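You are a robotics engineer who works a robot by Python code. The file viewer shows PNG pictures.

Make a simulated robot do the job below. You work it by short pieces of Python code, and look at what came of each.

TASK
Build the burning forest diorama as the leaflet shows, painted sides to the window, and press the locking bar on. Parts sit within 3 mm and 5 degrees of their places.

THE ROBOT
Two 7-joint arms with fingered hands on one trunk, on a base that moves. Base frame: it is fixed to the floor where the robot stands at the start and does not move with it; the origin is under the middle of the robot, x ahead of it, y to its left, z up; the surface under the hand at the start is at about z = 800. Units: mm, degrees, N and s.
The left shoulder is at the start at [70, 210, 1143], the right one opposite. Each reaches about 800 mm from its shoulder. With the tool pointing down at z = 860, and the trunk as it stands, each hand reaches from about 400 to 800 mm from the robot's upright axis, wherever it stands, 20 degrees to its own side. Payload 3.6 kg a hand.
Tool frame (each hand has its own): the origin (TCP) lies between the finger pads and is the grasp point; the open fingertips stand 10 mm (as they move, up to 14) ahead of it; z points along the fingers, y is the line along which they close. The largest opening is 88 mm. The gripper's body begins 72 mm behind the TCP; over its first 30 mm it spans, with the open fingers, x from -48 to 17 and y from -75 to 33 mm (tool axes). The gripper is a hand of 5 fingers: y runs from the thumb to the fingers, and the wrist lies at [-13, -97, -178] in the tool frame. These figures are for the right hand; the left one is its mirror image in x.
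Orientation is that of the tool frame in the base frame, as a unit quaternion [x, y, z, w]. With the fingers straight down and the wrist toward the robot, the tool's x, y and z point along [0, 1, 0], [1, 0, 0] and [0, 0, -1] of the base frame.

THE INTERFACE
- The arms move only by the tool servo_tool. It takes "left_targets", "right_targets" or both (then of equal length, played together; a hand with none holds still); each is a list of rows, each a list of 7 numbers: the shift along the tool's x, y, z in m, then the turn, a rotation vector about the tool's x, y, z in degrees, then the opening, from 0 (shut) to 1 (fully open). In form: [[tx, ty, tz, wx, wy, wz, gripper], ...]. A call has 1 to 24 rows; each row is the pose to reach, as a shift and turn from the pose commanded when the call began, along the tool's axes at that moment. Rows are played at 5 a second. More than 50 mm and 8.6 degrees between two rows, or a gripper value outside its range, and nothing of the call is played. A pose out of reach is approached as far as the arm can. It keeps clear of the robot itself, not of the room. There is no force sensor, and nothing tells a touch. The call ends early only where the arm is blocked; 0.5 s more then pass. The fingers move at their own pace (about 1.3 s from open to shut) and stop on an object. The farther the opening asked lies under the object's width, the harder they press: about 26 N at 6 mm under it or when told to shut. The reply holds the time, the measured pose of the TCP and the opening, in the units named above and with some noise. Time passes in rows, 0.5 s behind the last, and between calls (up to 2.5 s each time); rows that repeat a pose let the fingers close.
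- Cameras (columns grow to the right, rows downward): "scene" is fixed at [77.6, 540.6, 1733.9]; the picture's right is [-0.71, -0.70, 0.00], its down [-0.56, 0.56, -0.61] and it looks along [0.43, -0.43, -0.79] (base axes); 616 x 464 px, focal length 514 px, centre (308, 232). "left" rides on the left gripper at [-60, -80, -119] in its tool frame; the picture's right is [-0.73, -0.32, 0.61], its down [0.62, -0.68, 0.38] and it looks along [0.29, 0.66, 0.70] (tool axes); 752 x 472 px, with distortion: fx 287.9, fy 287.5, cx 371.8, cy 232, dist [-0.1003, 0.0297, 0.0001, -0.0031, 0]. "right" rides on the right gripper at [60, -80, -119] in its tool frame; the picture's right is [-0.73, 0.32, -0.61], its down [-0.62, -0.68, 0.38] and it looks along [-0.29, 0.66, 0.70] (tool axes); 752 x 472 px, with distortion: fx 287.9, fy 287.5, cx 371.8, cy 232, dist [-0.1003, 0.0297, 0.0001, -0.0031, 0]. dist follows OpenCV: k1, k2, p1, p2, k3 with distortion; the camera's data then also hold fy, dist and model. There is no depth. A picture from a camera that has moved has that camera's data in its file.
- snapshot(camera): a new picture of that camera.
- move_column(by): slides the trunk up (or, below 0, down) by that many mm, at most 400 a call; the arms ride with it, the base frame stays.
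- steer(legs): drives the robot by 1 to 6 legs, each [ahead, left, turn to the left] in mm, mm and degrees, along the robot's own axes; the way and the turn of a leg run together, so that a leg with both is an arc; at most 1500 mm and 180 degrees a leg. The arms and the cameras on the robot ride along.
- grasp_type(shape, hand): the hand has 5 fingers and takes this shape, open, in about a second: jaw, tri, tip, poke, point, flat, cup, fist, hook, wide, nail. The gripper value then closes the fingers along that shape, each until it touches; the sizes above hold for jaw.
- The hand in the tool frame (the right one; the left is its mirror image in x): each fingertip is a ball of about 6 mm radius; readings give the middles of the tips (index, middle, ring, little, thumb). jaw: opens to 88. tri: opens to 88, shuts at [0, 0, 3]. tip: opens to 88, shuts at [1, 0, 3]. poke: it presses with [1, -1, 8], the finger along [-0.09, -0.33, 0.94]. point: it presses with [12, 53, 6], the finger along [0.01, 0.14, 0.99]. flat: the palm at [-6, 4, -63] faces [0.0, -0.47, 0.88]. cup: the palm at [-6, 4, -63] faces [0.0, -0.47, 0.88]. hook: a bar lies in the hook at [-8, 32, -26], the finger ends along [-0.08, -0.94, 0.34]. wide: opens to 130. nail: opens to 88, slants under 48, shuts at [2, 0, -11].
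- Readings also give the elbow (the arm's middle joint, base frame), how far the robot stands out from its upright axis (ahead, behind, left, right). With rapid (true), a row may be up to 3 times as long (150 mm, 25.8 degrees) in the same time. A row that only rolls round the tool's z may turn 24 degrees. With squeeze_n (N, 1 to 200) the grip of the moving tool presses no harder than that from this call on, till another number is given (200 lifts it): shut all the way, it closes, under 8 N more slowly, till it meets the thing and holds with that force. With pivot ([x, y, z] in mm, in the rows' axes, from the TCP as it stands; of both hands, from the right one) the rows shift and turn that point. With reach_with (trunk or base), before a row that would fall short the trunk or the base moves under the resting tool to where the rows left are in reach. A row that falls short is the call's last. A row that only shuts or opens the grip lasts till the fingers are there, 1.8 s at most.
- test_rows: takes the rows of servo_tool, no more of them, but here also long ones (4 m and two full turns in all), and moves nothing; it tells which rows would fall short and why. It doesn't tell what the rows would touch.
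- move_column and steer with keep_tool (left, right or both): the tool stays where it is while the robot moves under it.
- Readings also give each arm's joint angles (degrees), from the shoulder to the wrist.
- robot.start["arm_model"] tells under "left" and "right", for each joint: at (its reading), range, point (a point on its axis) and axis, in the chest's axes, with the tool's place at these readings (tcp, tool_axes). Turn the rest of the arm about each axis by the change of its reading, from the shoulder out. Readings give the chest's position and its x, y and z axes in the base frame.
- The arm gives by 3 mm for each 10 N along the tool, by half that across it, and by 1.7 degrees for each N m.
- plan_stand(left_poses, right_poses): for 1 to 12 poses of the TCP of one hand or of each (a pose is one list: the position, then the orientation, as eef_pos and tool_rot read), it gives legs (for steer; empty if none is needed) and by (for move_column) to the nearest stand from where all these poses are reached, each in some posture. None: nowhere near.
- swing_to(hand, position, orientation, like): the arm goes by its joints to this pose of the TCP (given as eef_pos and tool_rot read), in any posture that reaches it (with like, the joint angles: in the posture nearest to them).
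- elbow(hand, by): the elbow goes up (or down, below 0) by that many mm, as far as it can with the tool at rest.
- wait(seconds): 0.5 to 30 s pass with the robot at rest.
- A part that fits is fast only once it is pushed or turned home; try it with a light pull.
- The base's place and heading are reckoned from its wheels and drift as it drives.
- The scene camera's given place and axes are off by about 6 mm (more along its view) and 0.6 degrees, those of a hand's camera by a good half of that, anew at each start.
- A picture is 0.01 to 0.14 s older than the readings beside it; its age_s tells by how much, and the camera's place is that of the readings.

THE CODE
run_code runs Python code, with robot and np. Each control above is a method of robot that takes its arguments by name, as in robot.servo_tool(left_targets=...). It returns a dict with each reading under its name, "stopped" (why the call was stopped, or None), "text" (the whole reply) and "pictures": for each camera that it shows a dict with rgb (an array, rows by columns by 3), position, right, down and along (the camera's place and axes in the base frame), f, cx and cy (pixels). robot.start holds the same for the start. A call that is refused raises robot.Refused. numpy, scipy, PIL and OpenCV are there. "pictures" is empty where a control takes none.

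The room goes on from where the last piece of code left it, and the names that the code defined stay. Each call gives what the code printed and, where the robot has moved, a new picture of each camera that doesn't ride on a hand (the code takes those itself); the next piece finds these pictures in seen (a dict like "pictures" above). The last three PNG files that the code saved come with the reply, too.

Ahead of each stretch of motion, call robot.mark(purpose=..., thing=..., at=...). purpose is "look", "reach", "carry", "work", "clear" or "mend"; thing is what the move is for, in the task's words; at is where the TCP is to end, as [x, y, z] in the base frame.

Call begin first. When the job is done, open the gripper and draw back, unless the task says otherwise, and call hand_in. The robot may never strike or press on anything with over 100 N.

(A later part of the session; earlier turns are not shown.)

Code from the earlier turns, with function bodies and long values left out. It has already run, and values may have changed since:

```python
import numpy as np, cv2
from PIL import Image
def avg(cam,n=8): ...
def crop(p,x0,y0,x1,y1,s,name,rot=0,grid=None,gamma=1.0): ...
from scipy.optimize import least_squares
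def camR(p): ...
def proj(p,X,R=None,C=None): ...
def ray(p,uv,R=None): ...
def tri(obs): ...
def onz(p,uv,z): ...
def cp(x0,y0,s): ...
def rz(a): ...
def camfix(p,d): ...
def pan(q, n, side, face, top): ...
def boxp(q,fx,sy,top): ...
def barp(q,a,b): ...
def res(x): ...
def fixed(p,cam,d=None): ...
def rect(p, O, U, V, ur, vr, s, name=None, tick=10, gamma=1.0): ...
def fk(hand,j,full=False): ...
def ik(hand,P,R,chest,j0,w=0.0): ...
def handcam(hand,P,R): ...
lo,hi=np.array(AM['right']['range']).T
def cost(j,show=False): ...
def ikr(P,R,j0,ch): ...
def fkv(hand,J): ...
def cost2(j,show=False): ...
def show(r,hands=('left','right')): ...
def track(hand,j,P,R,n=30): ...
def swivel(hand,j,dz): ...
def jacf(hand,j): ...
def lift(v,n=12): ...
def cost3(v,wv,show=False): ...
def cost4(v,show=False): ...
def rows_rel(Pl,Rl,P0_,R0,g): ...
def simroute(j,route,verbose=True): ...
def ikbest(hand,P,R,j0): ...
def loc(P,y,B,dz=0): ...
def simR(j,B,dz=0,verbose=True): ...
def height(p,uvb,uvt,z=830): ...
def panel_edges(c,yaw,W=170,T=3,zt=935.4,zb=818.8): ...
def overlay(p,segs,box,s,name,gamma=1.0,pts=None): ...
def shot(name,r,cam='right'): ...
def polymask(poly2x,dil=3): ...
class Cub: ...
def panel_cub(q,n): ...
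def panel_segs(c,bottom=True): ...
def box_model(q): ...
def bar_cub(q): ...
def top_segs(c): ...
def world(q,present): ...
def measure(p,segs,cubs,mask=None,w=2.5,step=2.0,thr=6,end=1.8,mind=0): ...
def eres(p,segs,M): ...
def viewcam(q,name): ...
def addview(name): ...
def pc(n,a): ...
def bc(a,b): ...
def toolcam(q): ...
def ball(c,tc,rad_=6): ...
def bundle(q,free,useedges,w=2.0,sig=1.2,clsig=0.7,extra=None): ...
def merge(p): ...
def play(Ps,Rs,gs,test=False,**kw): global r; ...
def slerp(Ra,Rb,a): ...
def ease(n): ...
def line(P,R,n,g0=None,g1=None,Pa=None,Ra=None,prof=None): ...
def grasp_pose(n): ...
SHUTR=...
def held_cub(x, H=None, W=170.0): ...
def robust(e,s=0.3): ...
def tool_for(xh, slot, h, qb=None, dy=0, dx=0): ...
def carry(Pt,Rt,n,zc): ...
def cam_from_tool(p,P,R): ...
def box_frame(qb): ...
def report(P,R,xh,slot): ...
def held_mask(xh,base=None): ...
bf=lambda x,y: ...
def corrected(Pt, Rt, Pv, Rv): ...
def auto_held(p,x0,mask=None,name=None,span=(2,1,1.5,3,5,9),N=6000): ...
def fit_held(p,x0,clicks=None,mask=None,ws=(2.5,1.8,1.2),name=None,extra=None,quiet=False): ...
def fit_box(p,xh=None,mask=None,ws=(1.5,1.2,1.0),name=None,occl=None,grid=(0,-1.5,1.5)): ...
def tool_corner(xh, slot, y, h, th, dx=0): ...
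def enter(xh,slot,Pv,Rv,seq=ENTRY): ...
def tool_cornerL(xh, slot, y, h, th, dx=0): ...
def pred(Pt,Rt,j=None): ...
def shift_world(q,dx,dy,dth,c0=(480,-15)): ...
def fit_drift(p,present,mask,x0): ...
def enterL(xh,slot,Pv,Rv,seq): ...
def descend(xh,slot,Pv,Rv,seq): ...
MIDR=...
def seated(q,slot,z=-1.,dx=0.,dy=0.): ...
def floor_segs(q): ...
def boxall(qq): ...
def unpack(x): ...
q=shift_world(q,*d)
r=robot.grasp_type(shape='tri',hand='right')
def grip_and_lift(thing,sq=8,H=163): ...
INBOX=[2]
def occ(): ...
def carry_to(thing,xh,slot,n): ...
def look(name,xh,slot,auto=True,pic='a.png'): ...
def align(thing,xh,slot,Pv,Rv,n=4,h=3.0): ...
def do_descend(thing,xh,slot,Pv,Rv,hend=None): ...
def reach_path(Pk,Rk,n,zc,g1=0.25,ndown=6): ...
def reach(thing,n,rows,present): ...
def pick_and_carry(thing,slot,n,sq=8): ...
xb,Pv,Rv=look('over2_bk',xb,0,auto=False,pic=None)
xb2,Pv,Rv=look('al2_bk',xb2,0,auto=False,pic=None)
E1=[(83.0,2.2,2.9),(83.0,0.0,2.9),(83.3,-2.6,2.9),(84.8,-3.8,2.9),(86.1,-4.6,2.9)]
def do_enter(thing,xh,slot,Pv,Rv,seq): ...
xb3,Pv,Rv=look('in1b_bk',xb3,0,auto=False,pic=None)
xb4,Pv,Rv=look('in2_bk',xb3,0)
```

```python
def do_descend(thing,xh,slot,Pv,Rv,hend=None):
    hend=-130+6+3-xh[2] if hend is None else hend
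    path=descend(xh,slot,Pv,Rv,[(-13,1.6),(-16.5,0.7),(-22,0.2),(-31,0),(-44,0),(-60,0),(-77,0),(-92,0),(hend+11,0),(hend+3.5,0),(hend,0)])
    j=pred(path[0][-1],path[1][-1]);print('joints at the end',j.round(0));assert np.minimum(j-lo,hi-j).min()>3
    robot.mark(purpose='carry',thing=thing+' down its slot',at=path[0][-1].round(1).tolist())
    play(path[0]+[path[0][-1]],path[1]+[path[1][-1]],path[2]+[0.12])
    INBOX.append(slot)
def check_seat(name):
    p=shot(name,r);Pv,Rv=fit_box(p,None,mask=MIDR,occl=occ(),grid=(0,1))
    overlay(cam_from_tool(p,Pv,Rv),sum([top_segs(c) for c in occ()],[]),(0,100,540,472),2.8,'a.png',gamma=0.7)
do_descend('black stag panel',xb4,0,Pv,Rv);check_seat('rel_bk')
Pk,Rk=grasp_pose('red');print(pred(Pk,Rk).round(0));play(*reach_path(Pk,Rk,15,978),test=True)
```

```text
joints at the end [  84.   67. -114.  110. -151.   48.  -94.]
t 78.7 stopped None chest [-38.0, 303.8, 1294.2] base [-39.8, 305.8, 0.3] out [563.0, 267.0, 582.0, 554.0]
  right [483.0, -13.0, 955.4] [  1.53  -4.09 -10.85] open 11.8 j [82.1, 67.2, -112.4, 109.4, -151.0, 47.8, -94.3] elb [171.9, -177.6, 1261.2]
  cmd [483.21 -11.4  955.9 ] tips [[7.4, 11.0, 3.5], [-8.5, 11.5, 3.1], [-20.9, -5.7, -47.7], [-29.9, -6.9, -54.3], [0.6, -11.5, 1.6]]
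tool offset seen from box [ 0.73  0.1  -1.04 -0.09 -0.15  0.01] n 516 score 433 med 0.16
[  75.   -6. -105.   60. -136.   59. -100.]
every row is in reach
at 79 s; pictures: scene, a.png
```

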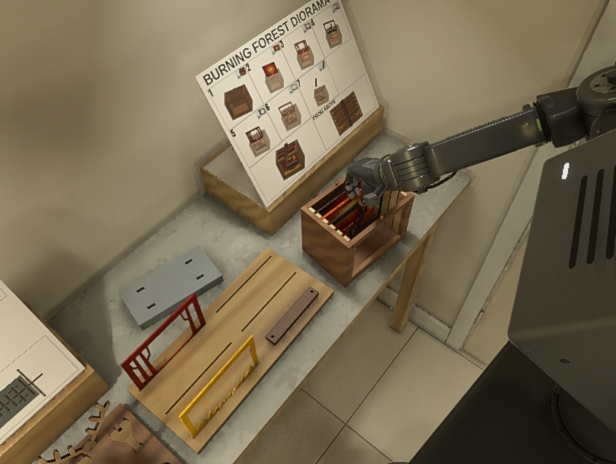

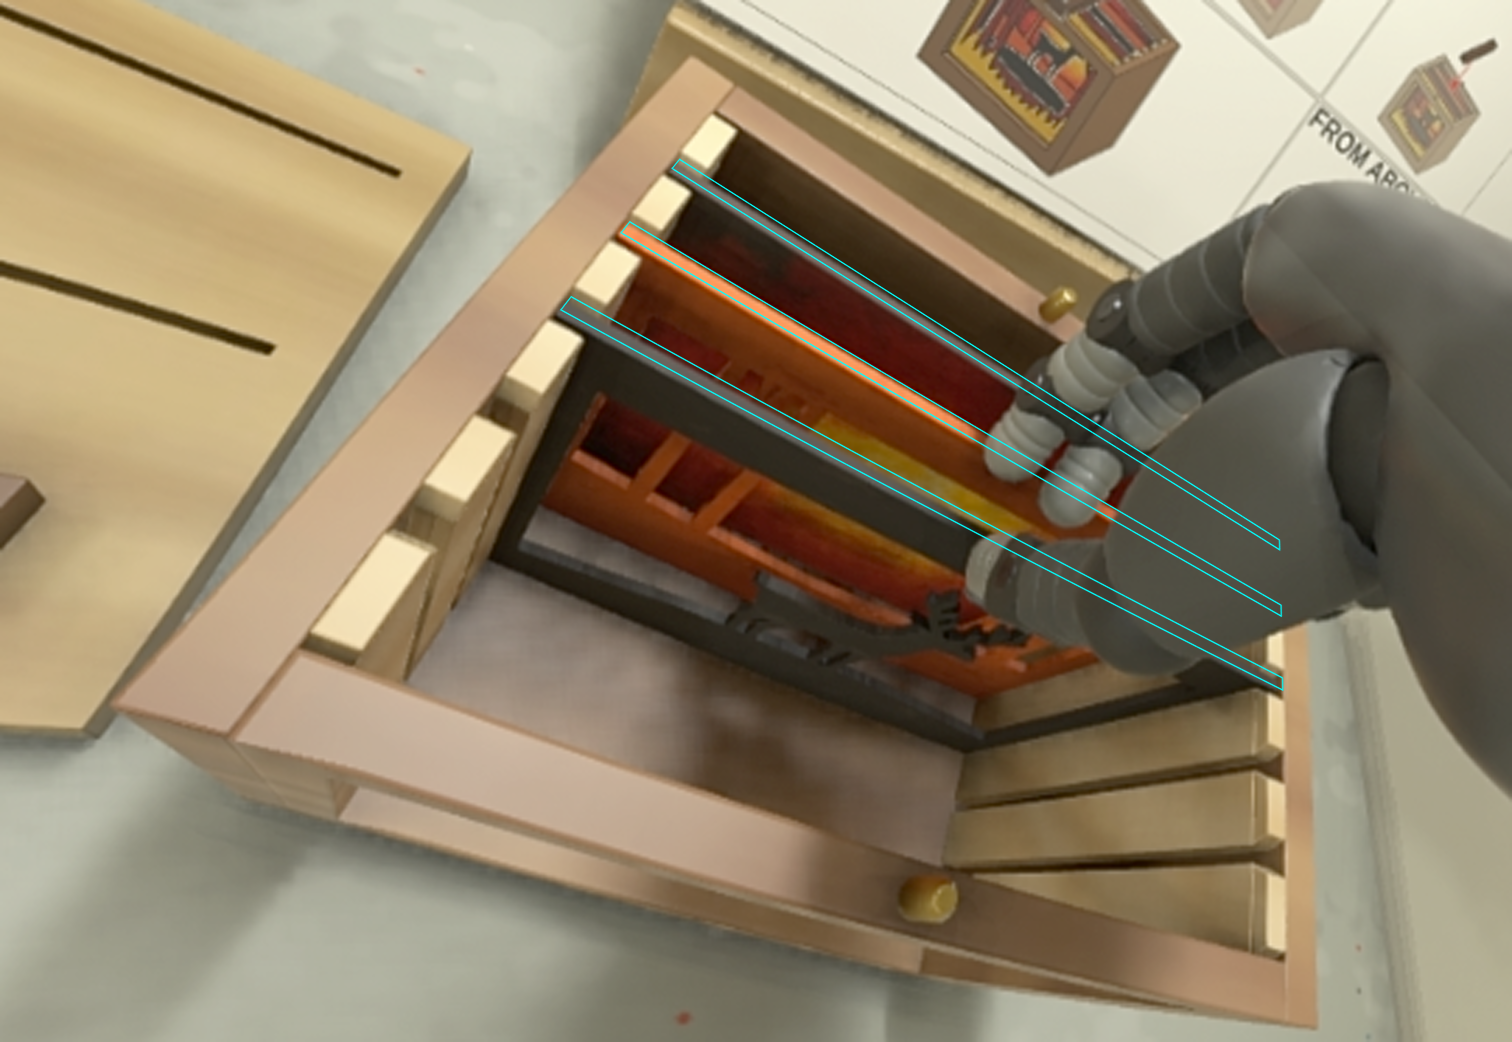

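```python
xk=reach('dark red panel','red',15,['red','ye','bar'])
```

```text
every row is in reach
[  75.   -6. -105.   60. -136.   58. -101.]
t 83.7 stopped None chest [-37.1, 306.7, 1292.2] base [-39.8, 305.8, 0.3] out [633.0, 267.0, 584.0, 267.0]
  right [540.8, 431.3, 931.0] [ 0.08 -0.09  7.54] open 23.0 j [70.7, -5.2, -97.7, 60.0, -141.2, 61.1, -104.6] elb [315.7, 153.1, 1189.6]
  cmd [541.42 431.77 931.53] tips [[7.6, 17.0, 2.3], [-7.0, 17.0, 2.8], [-20.9, -5.7, -47.7], [-31.1, -7.2, -51.6], [0.0, -17.6, 2.4]]
expected [-0.57 -1.8  -4.02  0.    0.    0.  ]
held [-0.1  -2.29 -4.31  0.08 -0.07 -0.08] score 338 n [139 134  68  49   0   0   2   2   0   0] med 0.07
at 84 s; pictures: scene, a.png
```

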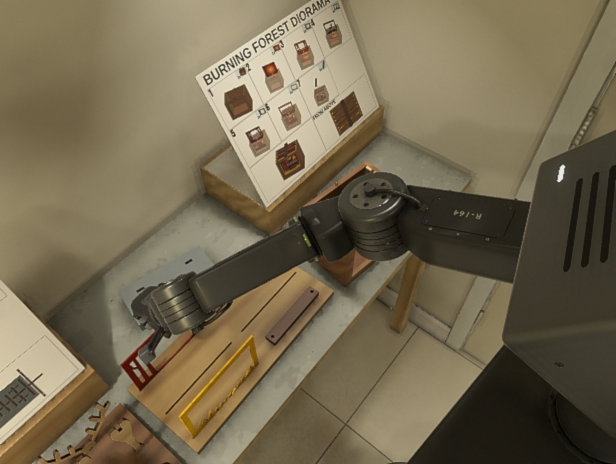

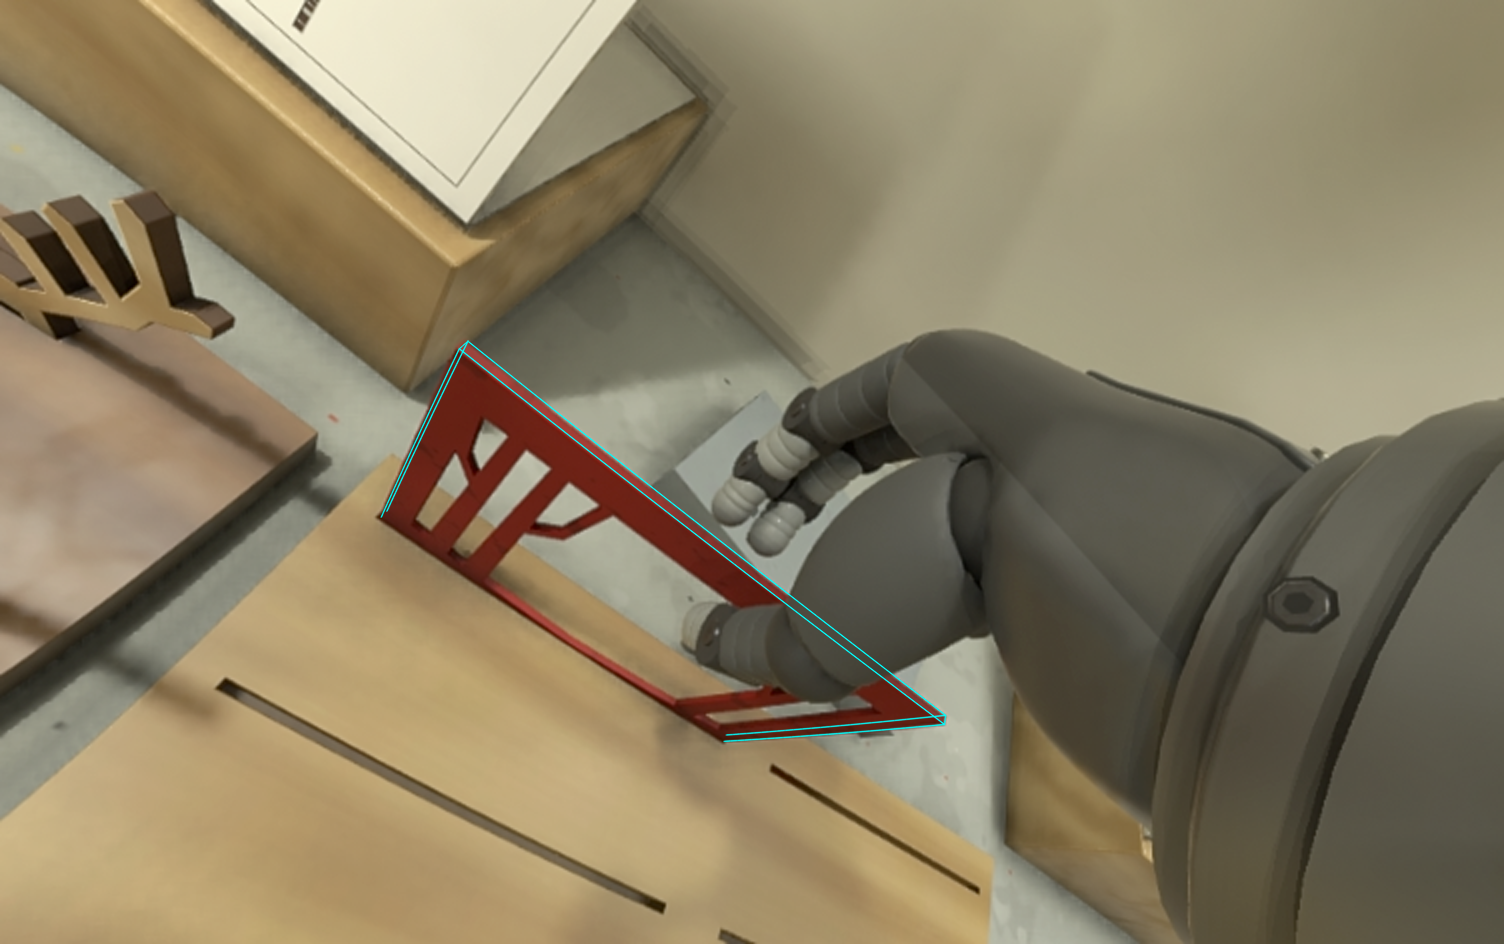

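```python
XNOM=np.array([0.3,-2.5,-4.7,3.0,-0.5,-6.0])
pick_and_carry('dark red panel',-1,16)
p=shot('over_red',r);xr=auto_held(p,XNOM,span=(2,1,1.5,3,3,7),N=3000)
xr,Pv,Rv=look('over_red',xr,-1,auto=False)
```

```text
every row is in reach
t 90.3 stopped None chest [-37.9, 304.4, 1292.6] base [-39.8, 305.8, 0.3] out [539.0, 267.0, 582.0, 570.0]
  right [463.8, -12.6, 1084.9] [-1.35 -2.93 -7.76] open 0.1 j [105.9, 75.1, -114.6, 121.9, -128.9, 60.7, -113.1] elb [140.2, -194.0, 1309.2]
  cmd [ 464.45   -9.8  1085.81] tips [[6.6, 4.8, 2.4], [-6.8, 5.0, 3.5], [-21.2, -5.4, -54.0], [-31.4, -4.8, -58.9], [-0.1, -6.8, 2.8]]
held [-0.27 -1.38 -4.3   3.44  0.45 -2.28] score 304 n [124 112  80  68   0   0   2   2 105   0] med 0.1
held [-0.64 -1.75 -4.87  3.3   0.78 -2.51] score 327 n [124 112  80  62   0   0   2   1 119   0] med 0.09
tool offset seen from box [-0.29  0.21  0.13 -0.   -0.02  0.06] n 149 score 165 med 0.07
lower left [ 3.41 82.79 13.14] lower right [ -6.14 -86.93  14.77] top mid [ -0.45  -0.88 143.95] tilt xyz [-0.55  0.37 -3.23]
at 90 s; pictures: scene, a.png
```

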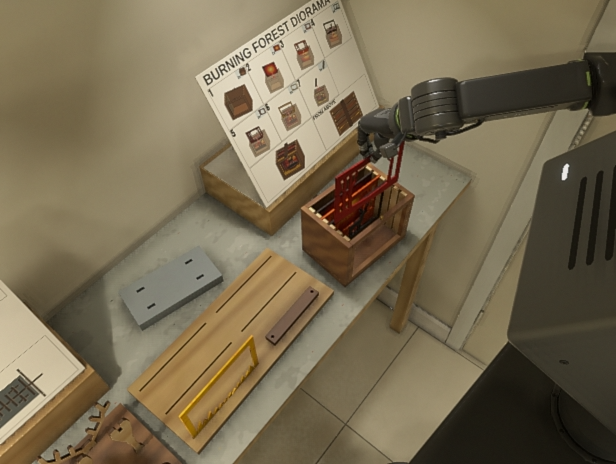

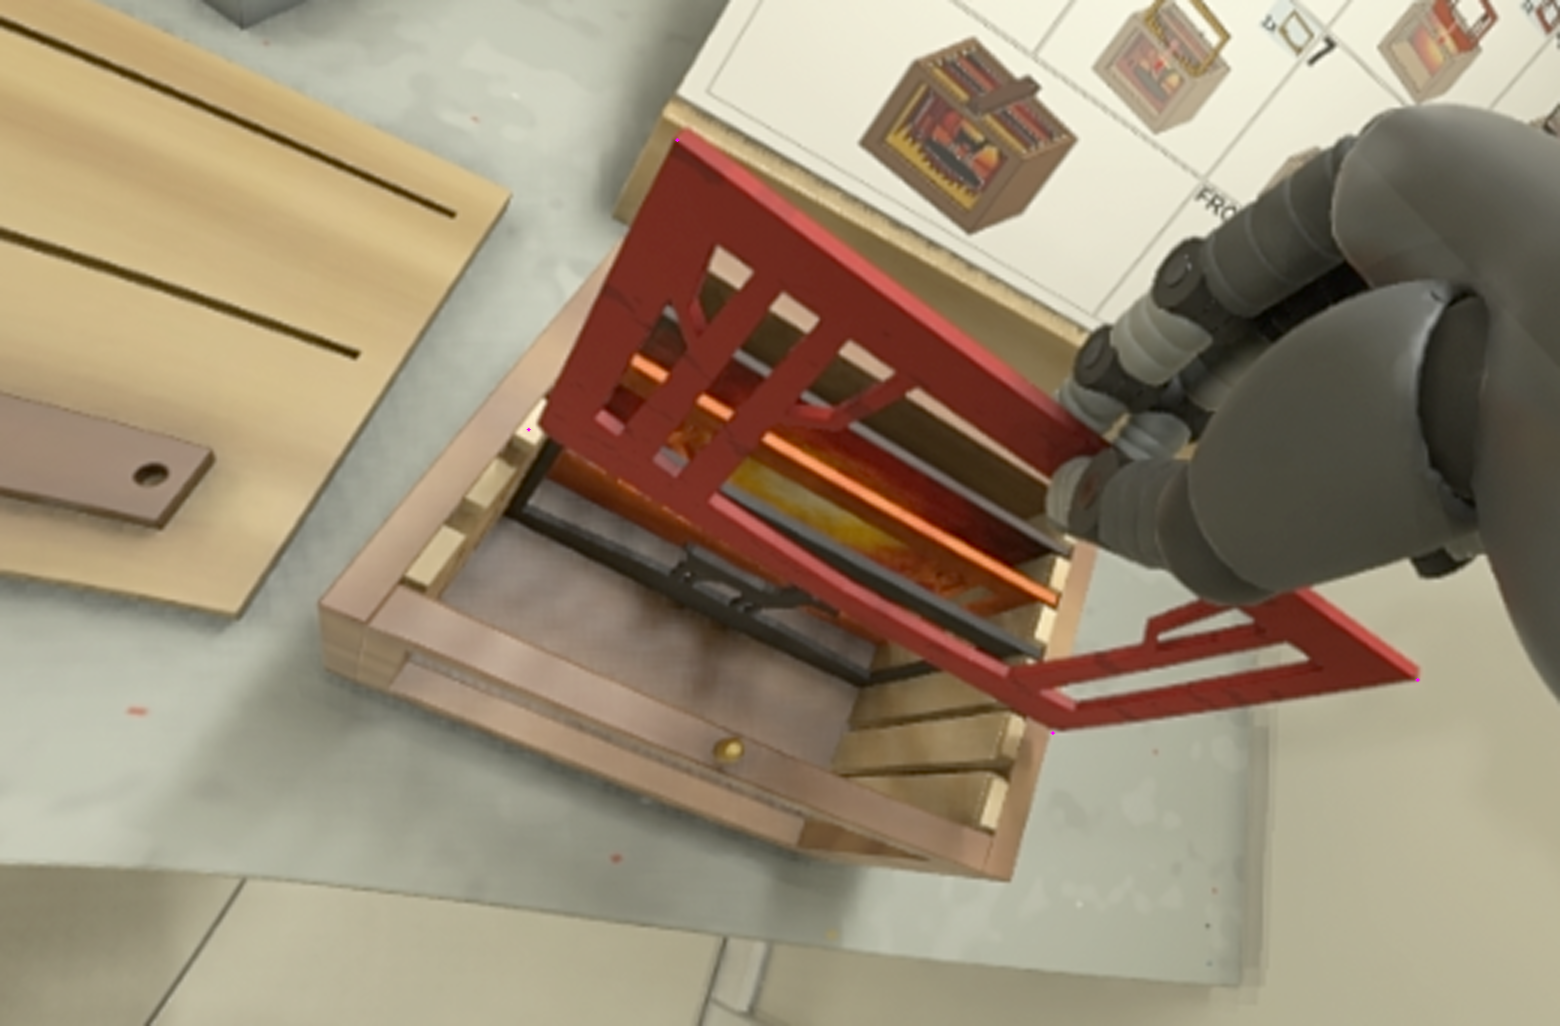

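```python
h3=cp(0,130,3);p=shot('over2_red',r)
xr=fit_held(p,xr,[([-1,1,1],h3(677,140)),([-1,-1,1],h3(1417,679)),([-1,1,-1],h3(538,426)),([-1,-1,-1],h3(1056,732))],ws=(1.8,1.4,1.0))
tc=toolcam(q);tc['rgb']=p['rgb'];sg=panel_segs(held_cub(xr))
a=overlay(tc,[sg[i] for i in(0,1,2,3,8)],(160,160,260,310),8,None,gamma=0.7);b=overlay(tc,[sg[i] for i in(0,1,2,3,8)],(320,300,490,390),8,'b.png',gamma=0.7)
crop(p,160,160,260,310,8,'c.png',gamma=0.7);Image.fromarray(np.hstack([a,np.array(Image.open('c.png'))])).save('a.png')
```

```text
held [ 0.02 -1.55 -4.53  2.91  0.22 -2.08] score 391 n [124 114  79  67   0   0   2   2  91   0] med 0.06
at 90 s; pictures: b.png, c.png, a.png
```

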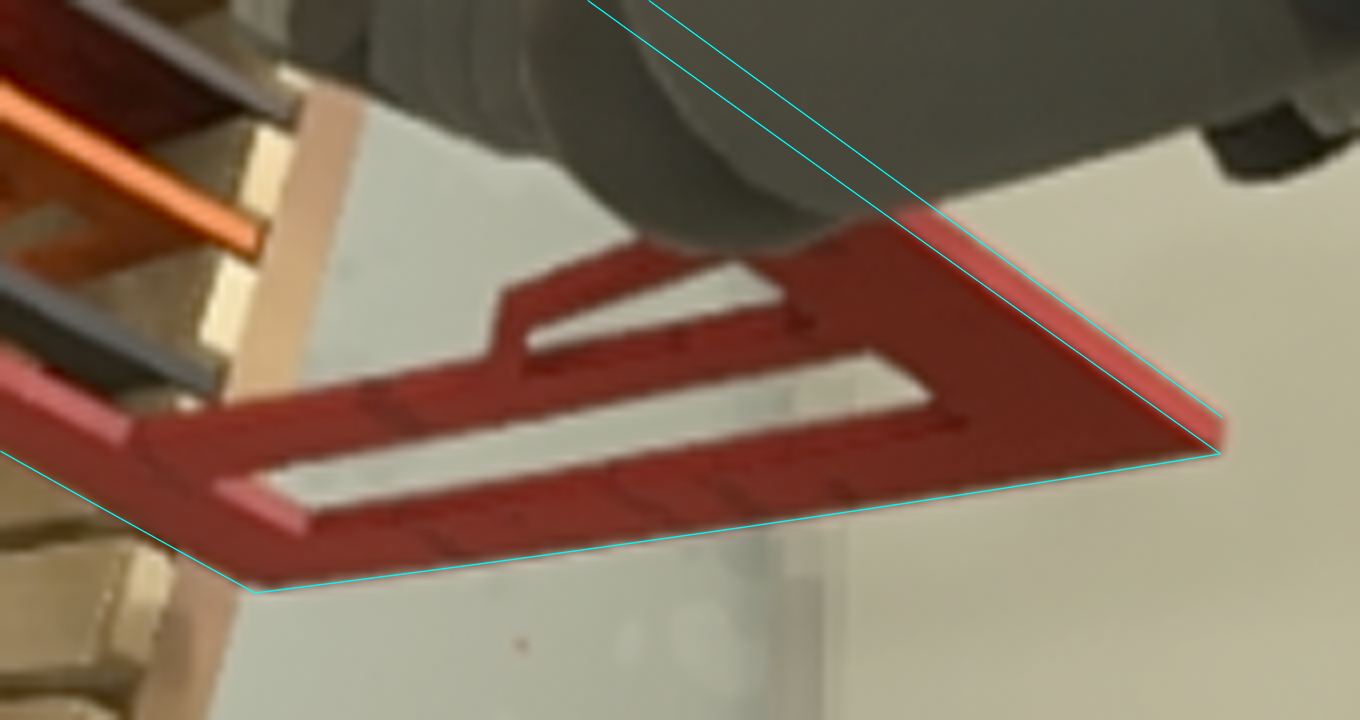

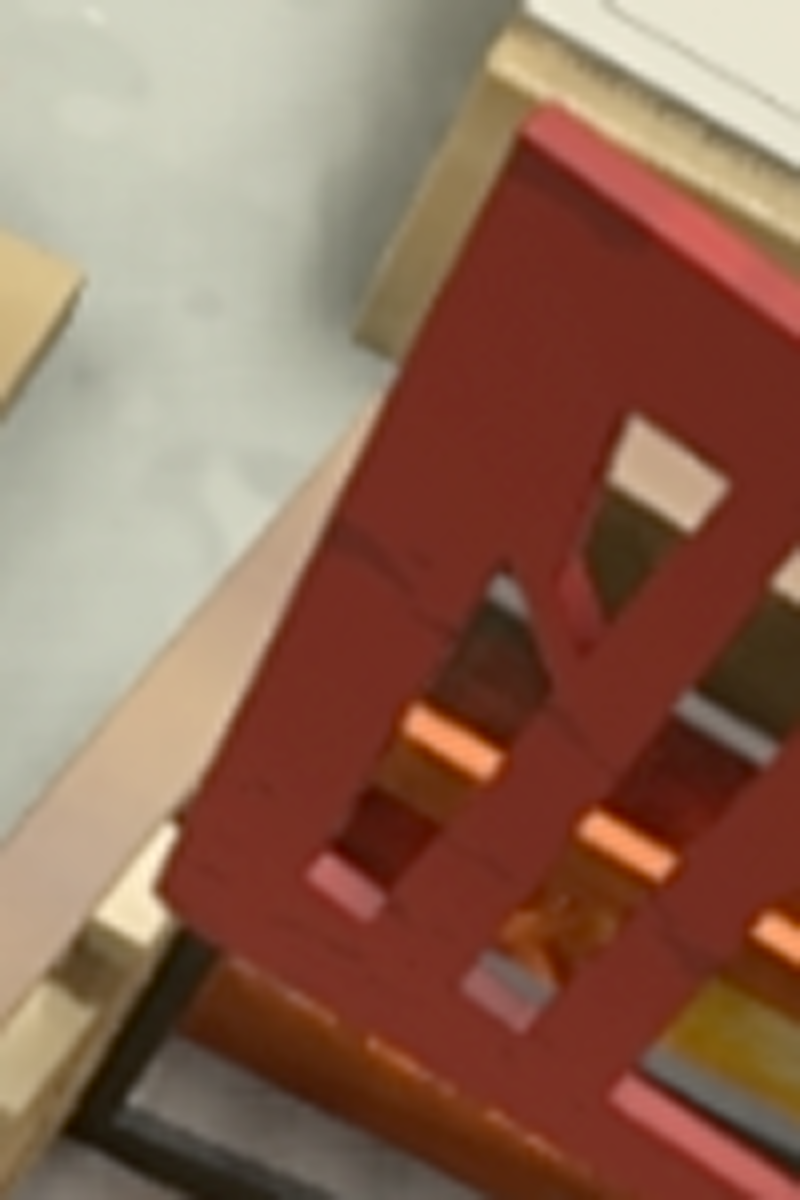

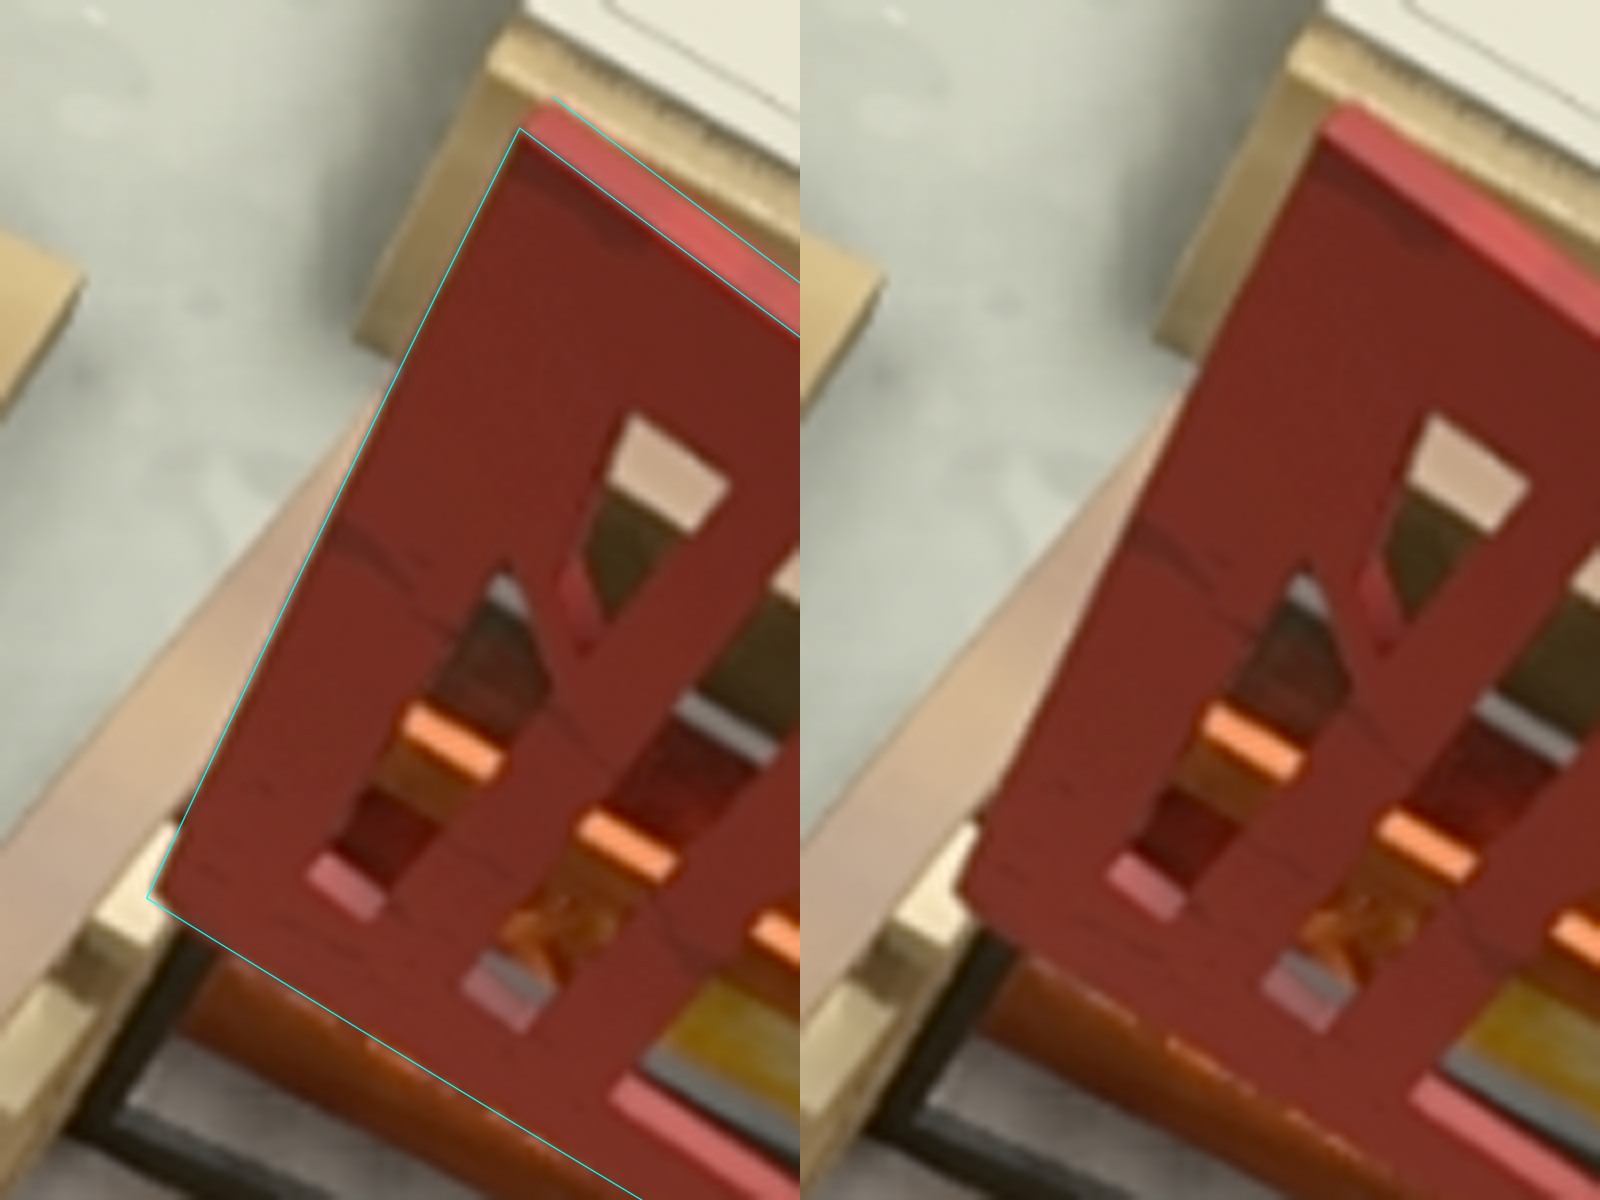

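```python
def fit_held(p,x0,clicks=None,mask=None,ws=(2.0,1.4,1.0),name=None,extra=None,quiet=False):
    tc=toolcam(q);tc['rgb']=p['rgb'];tc['rgbf']=p['rgbf'];x=np.array(x0[:6],float);mask=SHUTR if mask is None else mask
    if clicks: x=least_squares(lambda x:np.concatenate([proj(tc,held_cub(x).pt(a))[0]-uv for a,uv in clicks]),x).x
    sgf=lambda x:np.array(panel_segs(held_cub(x)))
    def run(x,ws=ws):
        for w in ws:
            M=measure(tc,sgf(x),[held_cub(x)]+(extra or []),mask,w=w,step=1.5)
            s=least_squares(lambda x:robust(eres(tc,sgf(x),M))/0.6,x,max_nfev=15);x=s.x
        e=eres(tc,sgf(x),M);return np.exp(-(e/0.25)**2).sum(),x,M,e
    best=run(x,(2.8,)+tuple(ws))
    for sgn in (1,-1):
        c=held_cub(best[1]);tg_=[proj(tc,c.pt([-1+2*sgn,b,1]))[0] for b in(1,-1)]+[proj(tc,c.pt([-1,b,-1]))[0] for b in(1,-1)]
        x1=least_squares(lambda x:(proj(tc,[held_cub(x).pt([-1,b,z]) for z in(1,-1) for b in(1,-1)])-tg_).ravel(),best[1]).x
        o=run(x1)
        if o[0]>best[0]: best=o
    for d in [(0.5,0),(-0.5,0),(1,0),(-1,0),(0,.5),(0,-.5),(.6,-.6),(-.6,.6),(.6,.6),(-.6,-.6)]:
        o=run(best[1]+[0,0,0,d[0],d[1],0],(1.4,1.2,1.0))
        if o[0]>best[0]: best=o
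    sc,x,M,e=best
    if not quiet: print('held',x,'score',round(sc),'n',np.bincount(M[:,0].astype(int),minlength=10),'med',np.median(abs(e)).round(2))
    if name: overlay(tc,[],(170,130,500,420),4,name,gamma=0.7,pts=M[:,2:4])
    return x
xr,Pv,Rv=look('over2_red',xr,-1,auto=False,pic=None)
align('dark red panel',xr,-1,Pv,Rv,4,h=3.5)
xr2,Pv,Rv=look('al_red',xr,-1)
```

```text
held [ 0.02 -1.55 -4.53  2.92  0.23 -2.08] score 390 n [124 114  79  66   0   0   2   2  90   0] med 0.06
tool offset seen from box [-0.31  0.2   0.12 -0.   -0.02  0.05] n 156 score 170 med 0.07
lower left [ 5.11 82.07 11.99] lower right [ -5.77 -87.55  15.25] top mid [ -0.18  -0.25 143.6 ] tilt xyz [-1.1  -0.   -3.67]
t 92.4 stopped None chest [-38.0, 304.4, 1292.6] base [-39.8, 305.8, 0.3] out [541.0, 267.0, 582.0, 569.0]
  right [464.5, -7.8, 1077.6] [-2.57 -3.09 -4.06] open 0.1 j [105.0, 74.4, -115.0, 121.7, -130.0, 58.8, -115.5] elb [138.5, -191.9, 1306.4]
  cmd [ 464.77   -6.   1079.31] tips [[7.5, 5.5, 4.0], [-6.8, 5.0, 3.5], [-20.8, -3.6, -55.2], [-30.6, -3.6, -58.0], [-0.2, -5.7, 2.2]]
held [ 0.15 -1.28 -4.48  4.15 -1.46 -1.07] score 413 n [123 118  80  72   0   0   2   2 121   0] med 0.07
tool offset seen from box [-0.15  0.3   0.46 -0.01 -0.03  0.05] n 152 score 163 med 0.07
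lower left [ 0.58 80.25  1.28] lower right [ -2.77 -89.28  13.35] top mid [  1.43   4.66 136.97] tilt xyz [-4.07  1.03 -1.21]
at 92 s; pictures: scene, a.png
```

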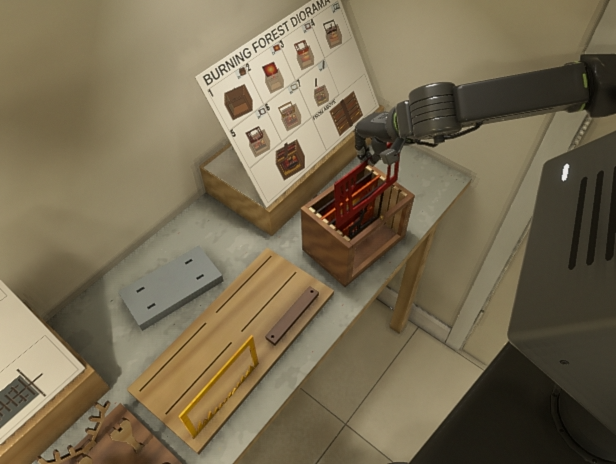

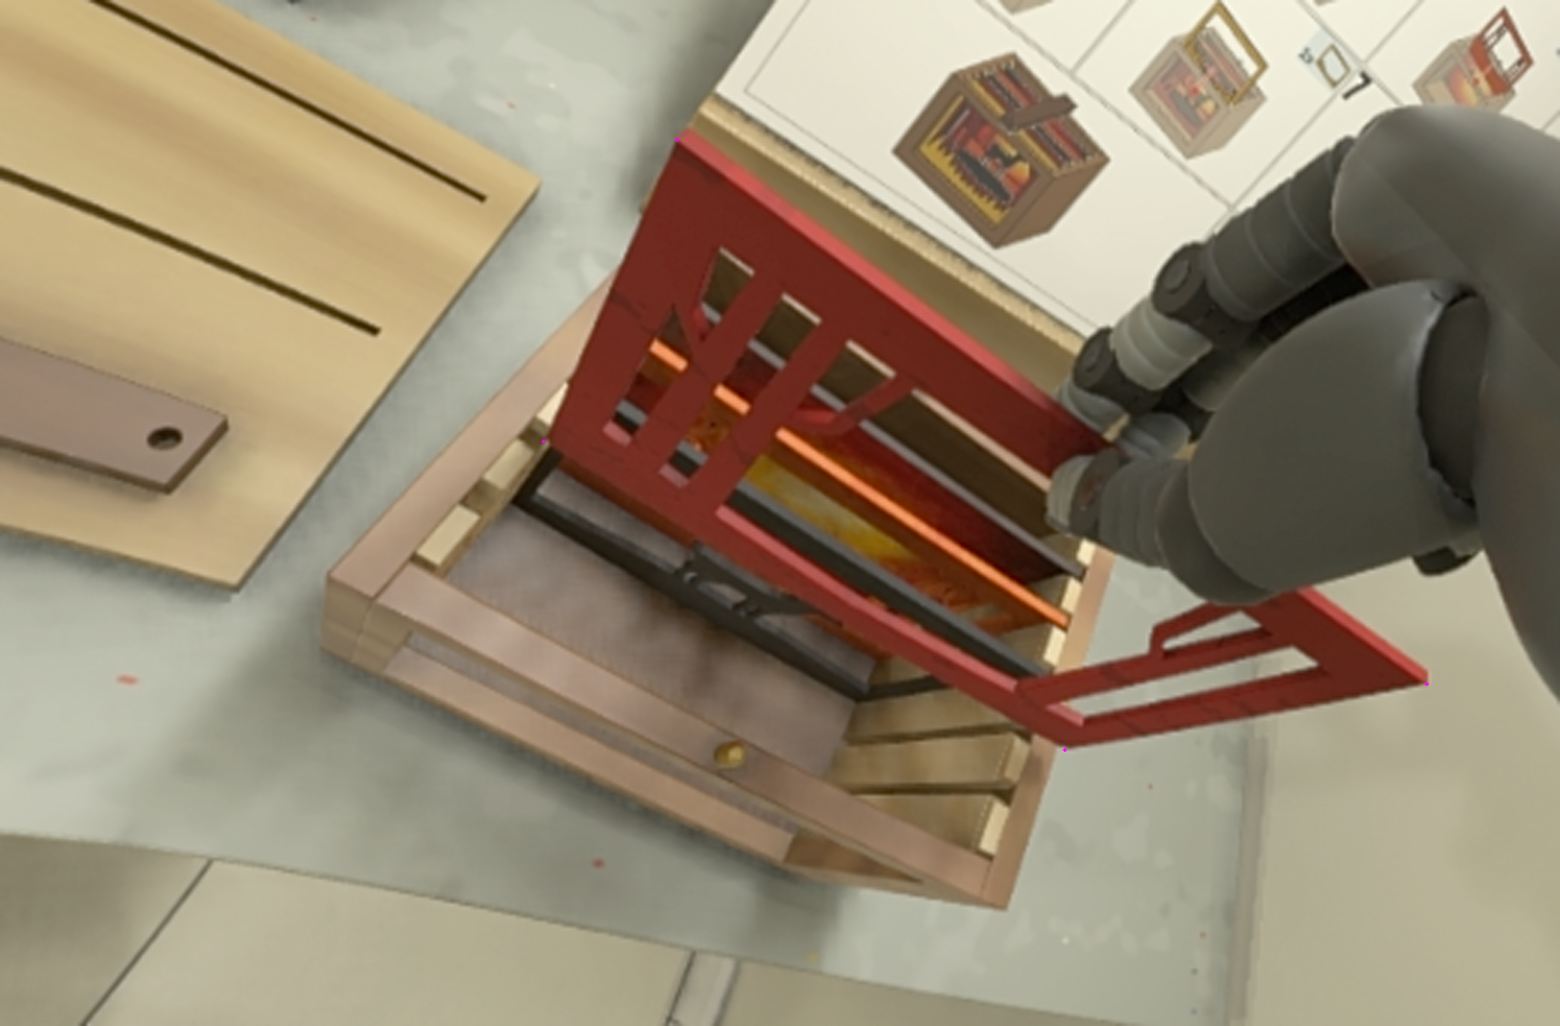

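```python
xr2,Pv,Rv=look('al2_red',xr2,-1,auto=False,pic=None)
do_enter('dark red panel',xr2,-1,Pv,Rv,[(82.0,1.8,3.2),(82.8,0.0,2.9),(83.3,-2.6,2.9),(84.8,-3.8,2.9),(86.0,-4.6,2.9)])
xr3,Pv,Rv=look('in1_red',xr2,-1)
```

```text
held [ 0.15 -1.29 -4.48  4.15 -1.46 -1.07] score 415 n [124 118  80  72   0   0   2   2 118   0] med 0.06
tool offset seen from box [-0.15  0.3   0.46 -0.01 -0.03  0.05] n 153 score 164 med 0.07
lower left [ 0.59 80.25  1.28] lower right [ -2.77 -89.29  13.35] top mid [  1.43   4.66 136.96] tilt xyz [-4.07  1.03 -1.21]
t 93.7 stopped None chest [-38.8, 304.5, 1293.1] base [-39.8, 305.7, 0.3] out [539.0, 267.0, 581.0, 571.0]
  right [463.4, -6.3, 1072.7] [-1.27 -4.17 -3.12] open 0.2 j [103.7, 75.4, -115.2, 122.2, -131.9, 56.2, -114.9] elb [132.0, -192.9, 1305.0]
  cmd [ 463.53   -2.81 1071.9 ] tips [[8.3, 3.9, 2.7], [-6.8, 5.0, 3.5], [-20.5, -2.3, -55.2], [-30.6, -3.6, -58.0], [-0.2, -6.8, 1.5]]
held [-0.59 -1.29 -5.21  4.63  0.36 -2.83] score 437 n [119 114  81  73   0   0   2   2 127   0] med 0.06
tool offset seen from box [-0.41  0.15  0.15 -0.   -0.04  0.01] n 133 score 149 med 0.09
lower left [-3.99 87.64  0.05] lower right [  0.96 -82.26   3.28] top mid [ -0.53   5.19 131.64] tilt xyz [-1.09  0.46  1.66]
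at 94 s; pictures: scene, a.png
```

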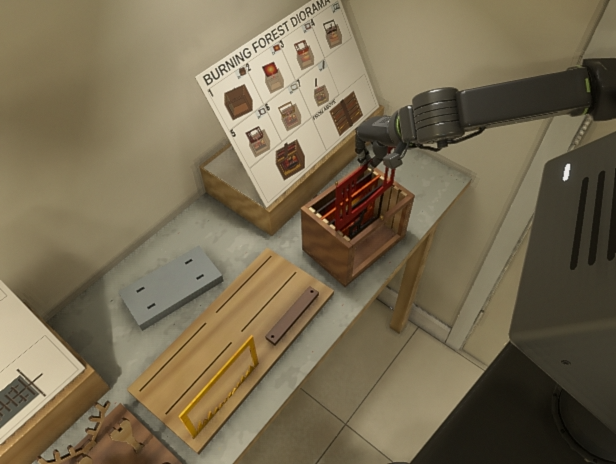

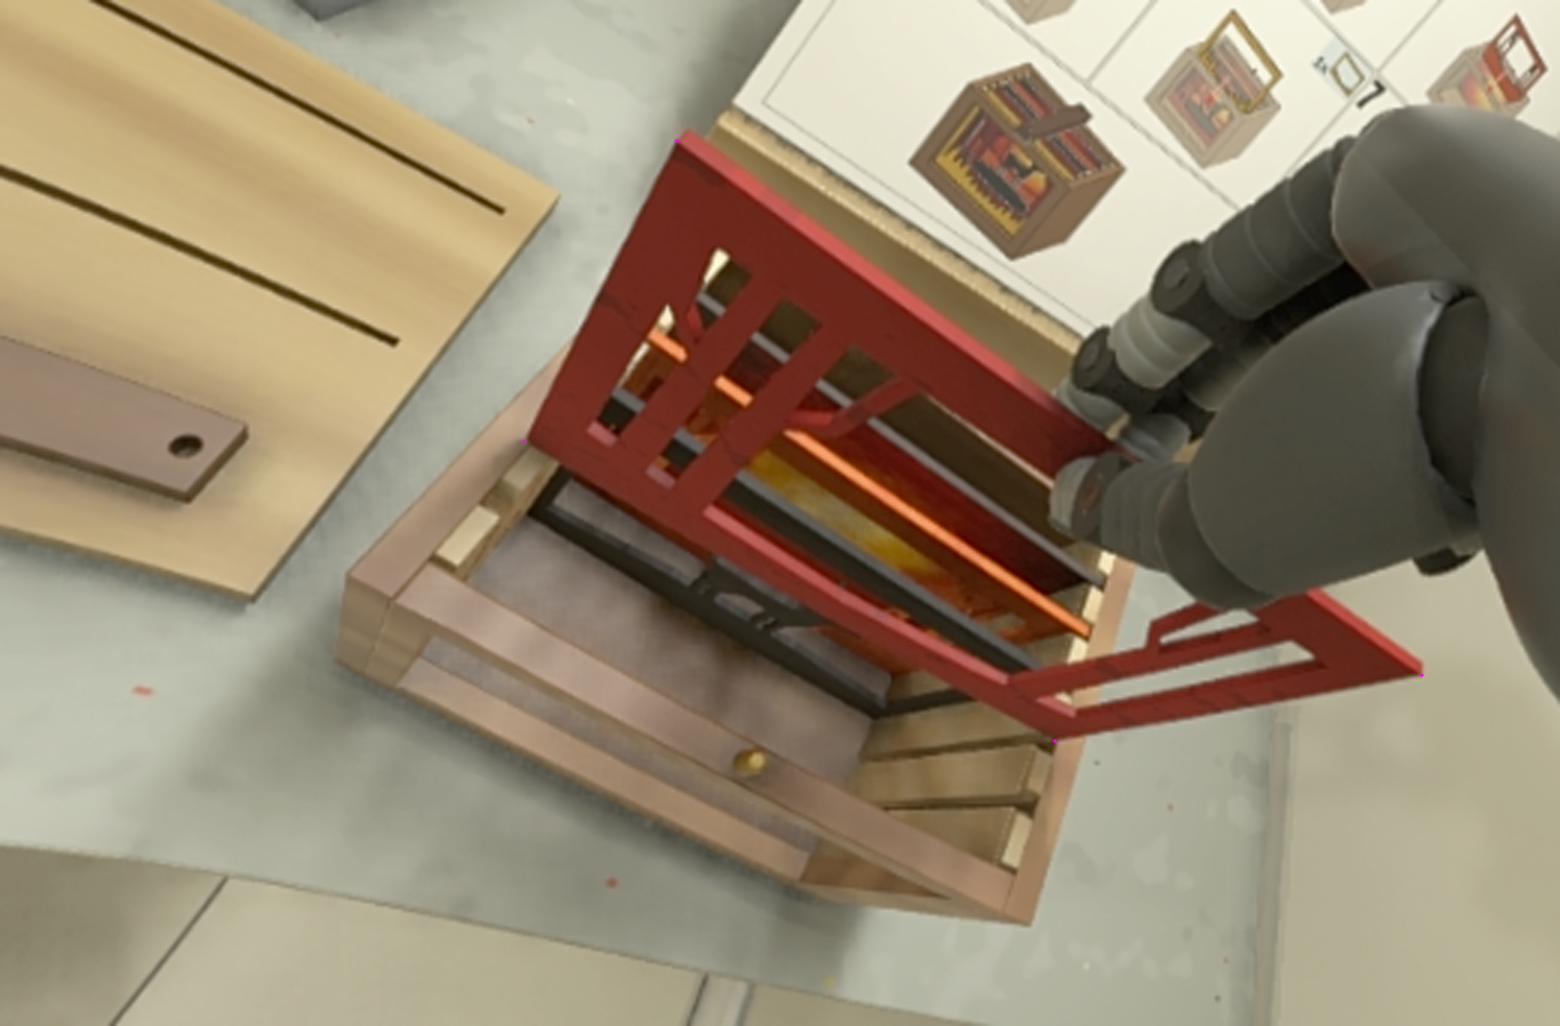

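```python
xr3,Pv,Rv=look('in1b_red',xr3,-1,auto=False,pic=None)
path=enterL(xr3,-1,Pv,Rv,[(87.4,3.0,1.5,-1.5),(86,4.5,2.2,-0.7),(83.5,4.0,2.8),(82.8,3.0,2.9)])
robot.mark(purpose='mend',thing='dark red panel (corner on the rim)',at=path[0][-1].round(1).tolist());play(*path,squeeze_n=6)
xr4,Pv,Rv=look('al3_red',xr3,-1)
```

```text
held [-0.59 -1.29 -5.21  4.63  0.36 -2.83] score 438 n [119 114  81  73   0   0   2   2 127   0] med 0.06
tool offset seen from box [-0.41  0.14  0.16  0.   -0.04  0.01] n 133 score 148 med 0.09
lower left [-4.   87.65  0.07] lower right [  0.96 -82.25   3.28] top mid [ -0.52   5.18 131.65] tilt xyz [-1.08  0.47  1.66]
t 94.8 stopped None chest [-38.4, 305.5, 1292.4] base [-39.8, 305.8, 0.3] out [539.0, 267.0, 582.0, 569.0]
  right [462.8, -5.0, 1074.4] [-3.3  -4.76 -4.49] open 1.8 j [103.8, 74.6, -114.8, 123.2, -133.8, 59.5, -112.7] elb [139.3, -192.0, 1306.7]
  cmd [ 464.08   -3.74 1077.39] tips [[8.3, 3.9, 2.7], [-7.5, 4.7, 2.4], [-20.5, -2.3, -55.2], [-30.6, -3.6, -58.0], [0.1, -7.0, 2.5]]
held [-0.26 -1.22 -5.14  4.97  0.75 -3.36] score 419 n [116 112  81  74   0   0   2   2 117   0] med 0.06
tool offset seen from box [ 0.53  0.02  0.68  0.01 -0.04  0.05] n 130 score 152 med 0.08
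lower left [-1.71 85.07  1.42] lower right [  0.24 -84.74   9.35] top mid [ -0.04   6.24 135.24] tilt xyz [-2.67  0.33  0.64]
at 95 s; pictures: scene, a.png
```

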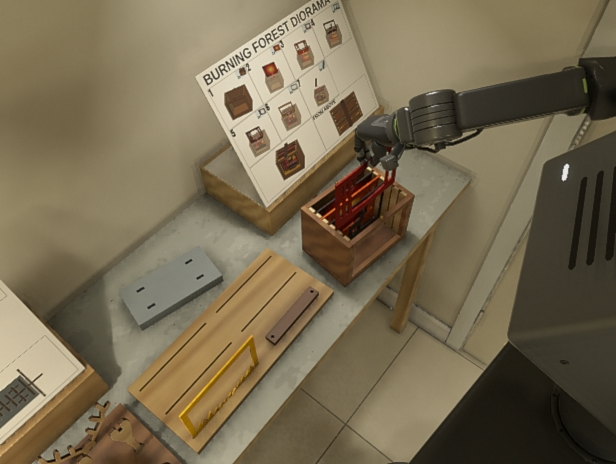

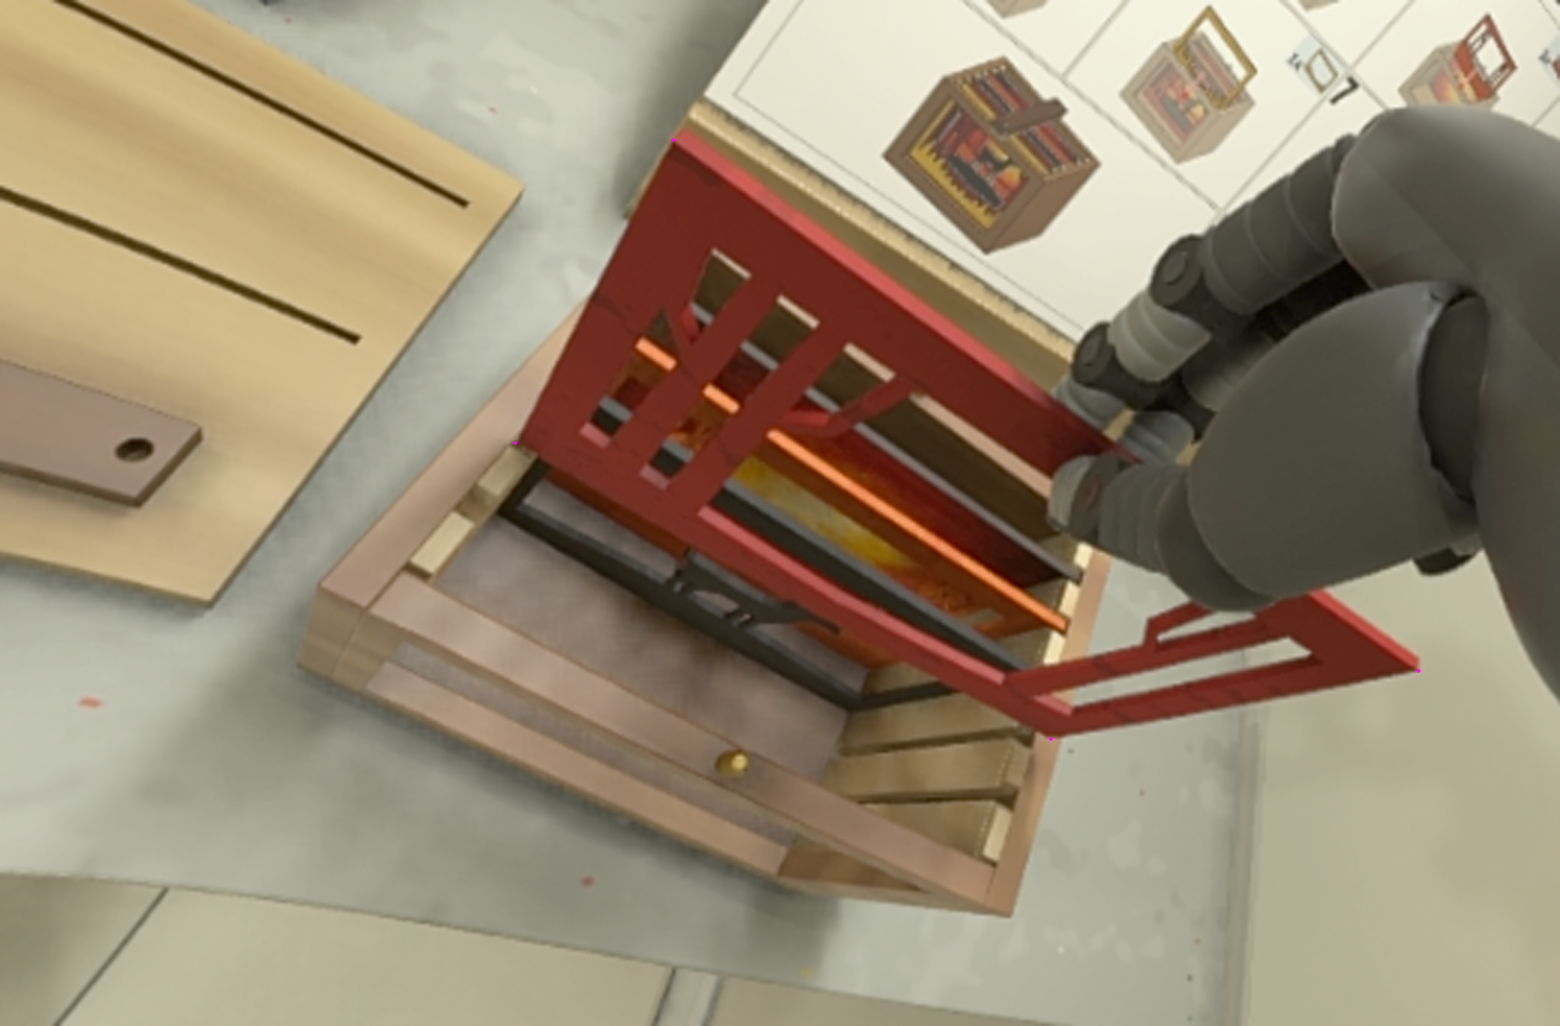

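```python
xr4,Pv,Rv=look('al4_red',xr4,-1,auto=False,pic=None)
do_enter('dark red panel',xr4,-1,Pv,Rv,[(83.0,1.8,2.8,0.5),(82.8,0.6,2.8,0.5),(82.8,-2.2,2.8,0.4),(83.8,-4.0,2.8,0.2),(85.4,-4.8,2.8,0.1)])
xr5,Pv,Rv=look('in2_red',xr4,-1)
```

```text
held [-0.26 -1.22 -5.14  4.97  0.75 -3.36] score 419 n [116 112  81  74   0   0   2   2 116   0] med 0.06
tool offset seen from box [ 0.52  0.01  0.69  0.01 -0.05  0.04] n 130 score 152 med 0.08
lower left [-1.71 85.06  1.43] lower right [  0.22 -84.74   9.36] top mid [ -0.05   6.23 135.25] tilt xyz [-2.67  0.33  0.64]
t 96.2 stopped None chest [-38.4, 305.6, 1292.4] base [-39.8, 305.8, 0.3] out [540.0, 267.0, 582.0, 568.0]
  right [464.3, -3.5, 1069.6] [-3.52 -5.03 -5.04] open 1.8 j [102.7, 74.0, -114.9, 123.2, -135.7, 59.8, -110.9] elb [140.7, -191.5, 1303.5]
  cmd [ 464.28   -3.15 1071.34] tips [[8.3, 3.9, 2.7], [-7.5, 4.7, 2.4], [-20.5, -2.3, -55.2], [-30.6, -3.6, -58.0], [0.1, -7.0, 2.5]]
held [-0.27 -1.19 -5.15  5.03  0.77 -3.49] score 410 n [116 112  81  74   0   0   2   2 118   0] med 0.07
tool offset seen from box [-0.49 -0.5   0.85 -0.02 -0.03  0.09] n 147 score 158 med 0.1
lower left [-0.35 85.35 -4.36] lower right [  0.45 -84.42   4.5 ] top mid [  0.28   7.24 129.89] tilt xyz [-2.98  0.12  0.26]
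at 96 s; pictures: scene, a.png
```

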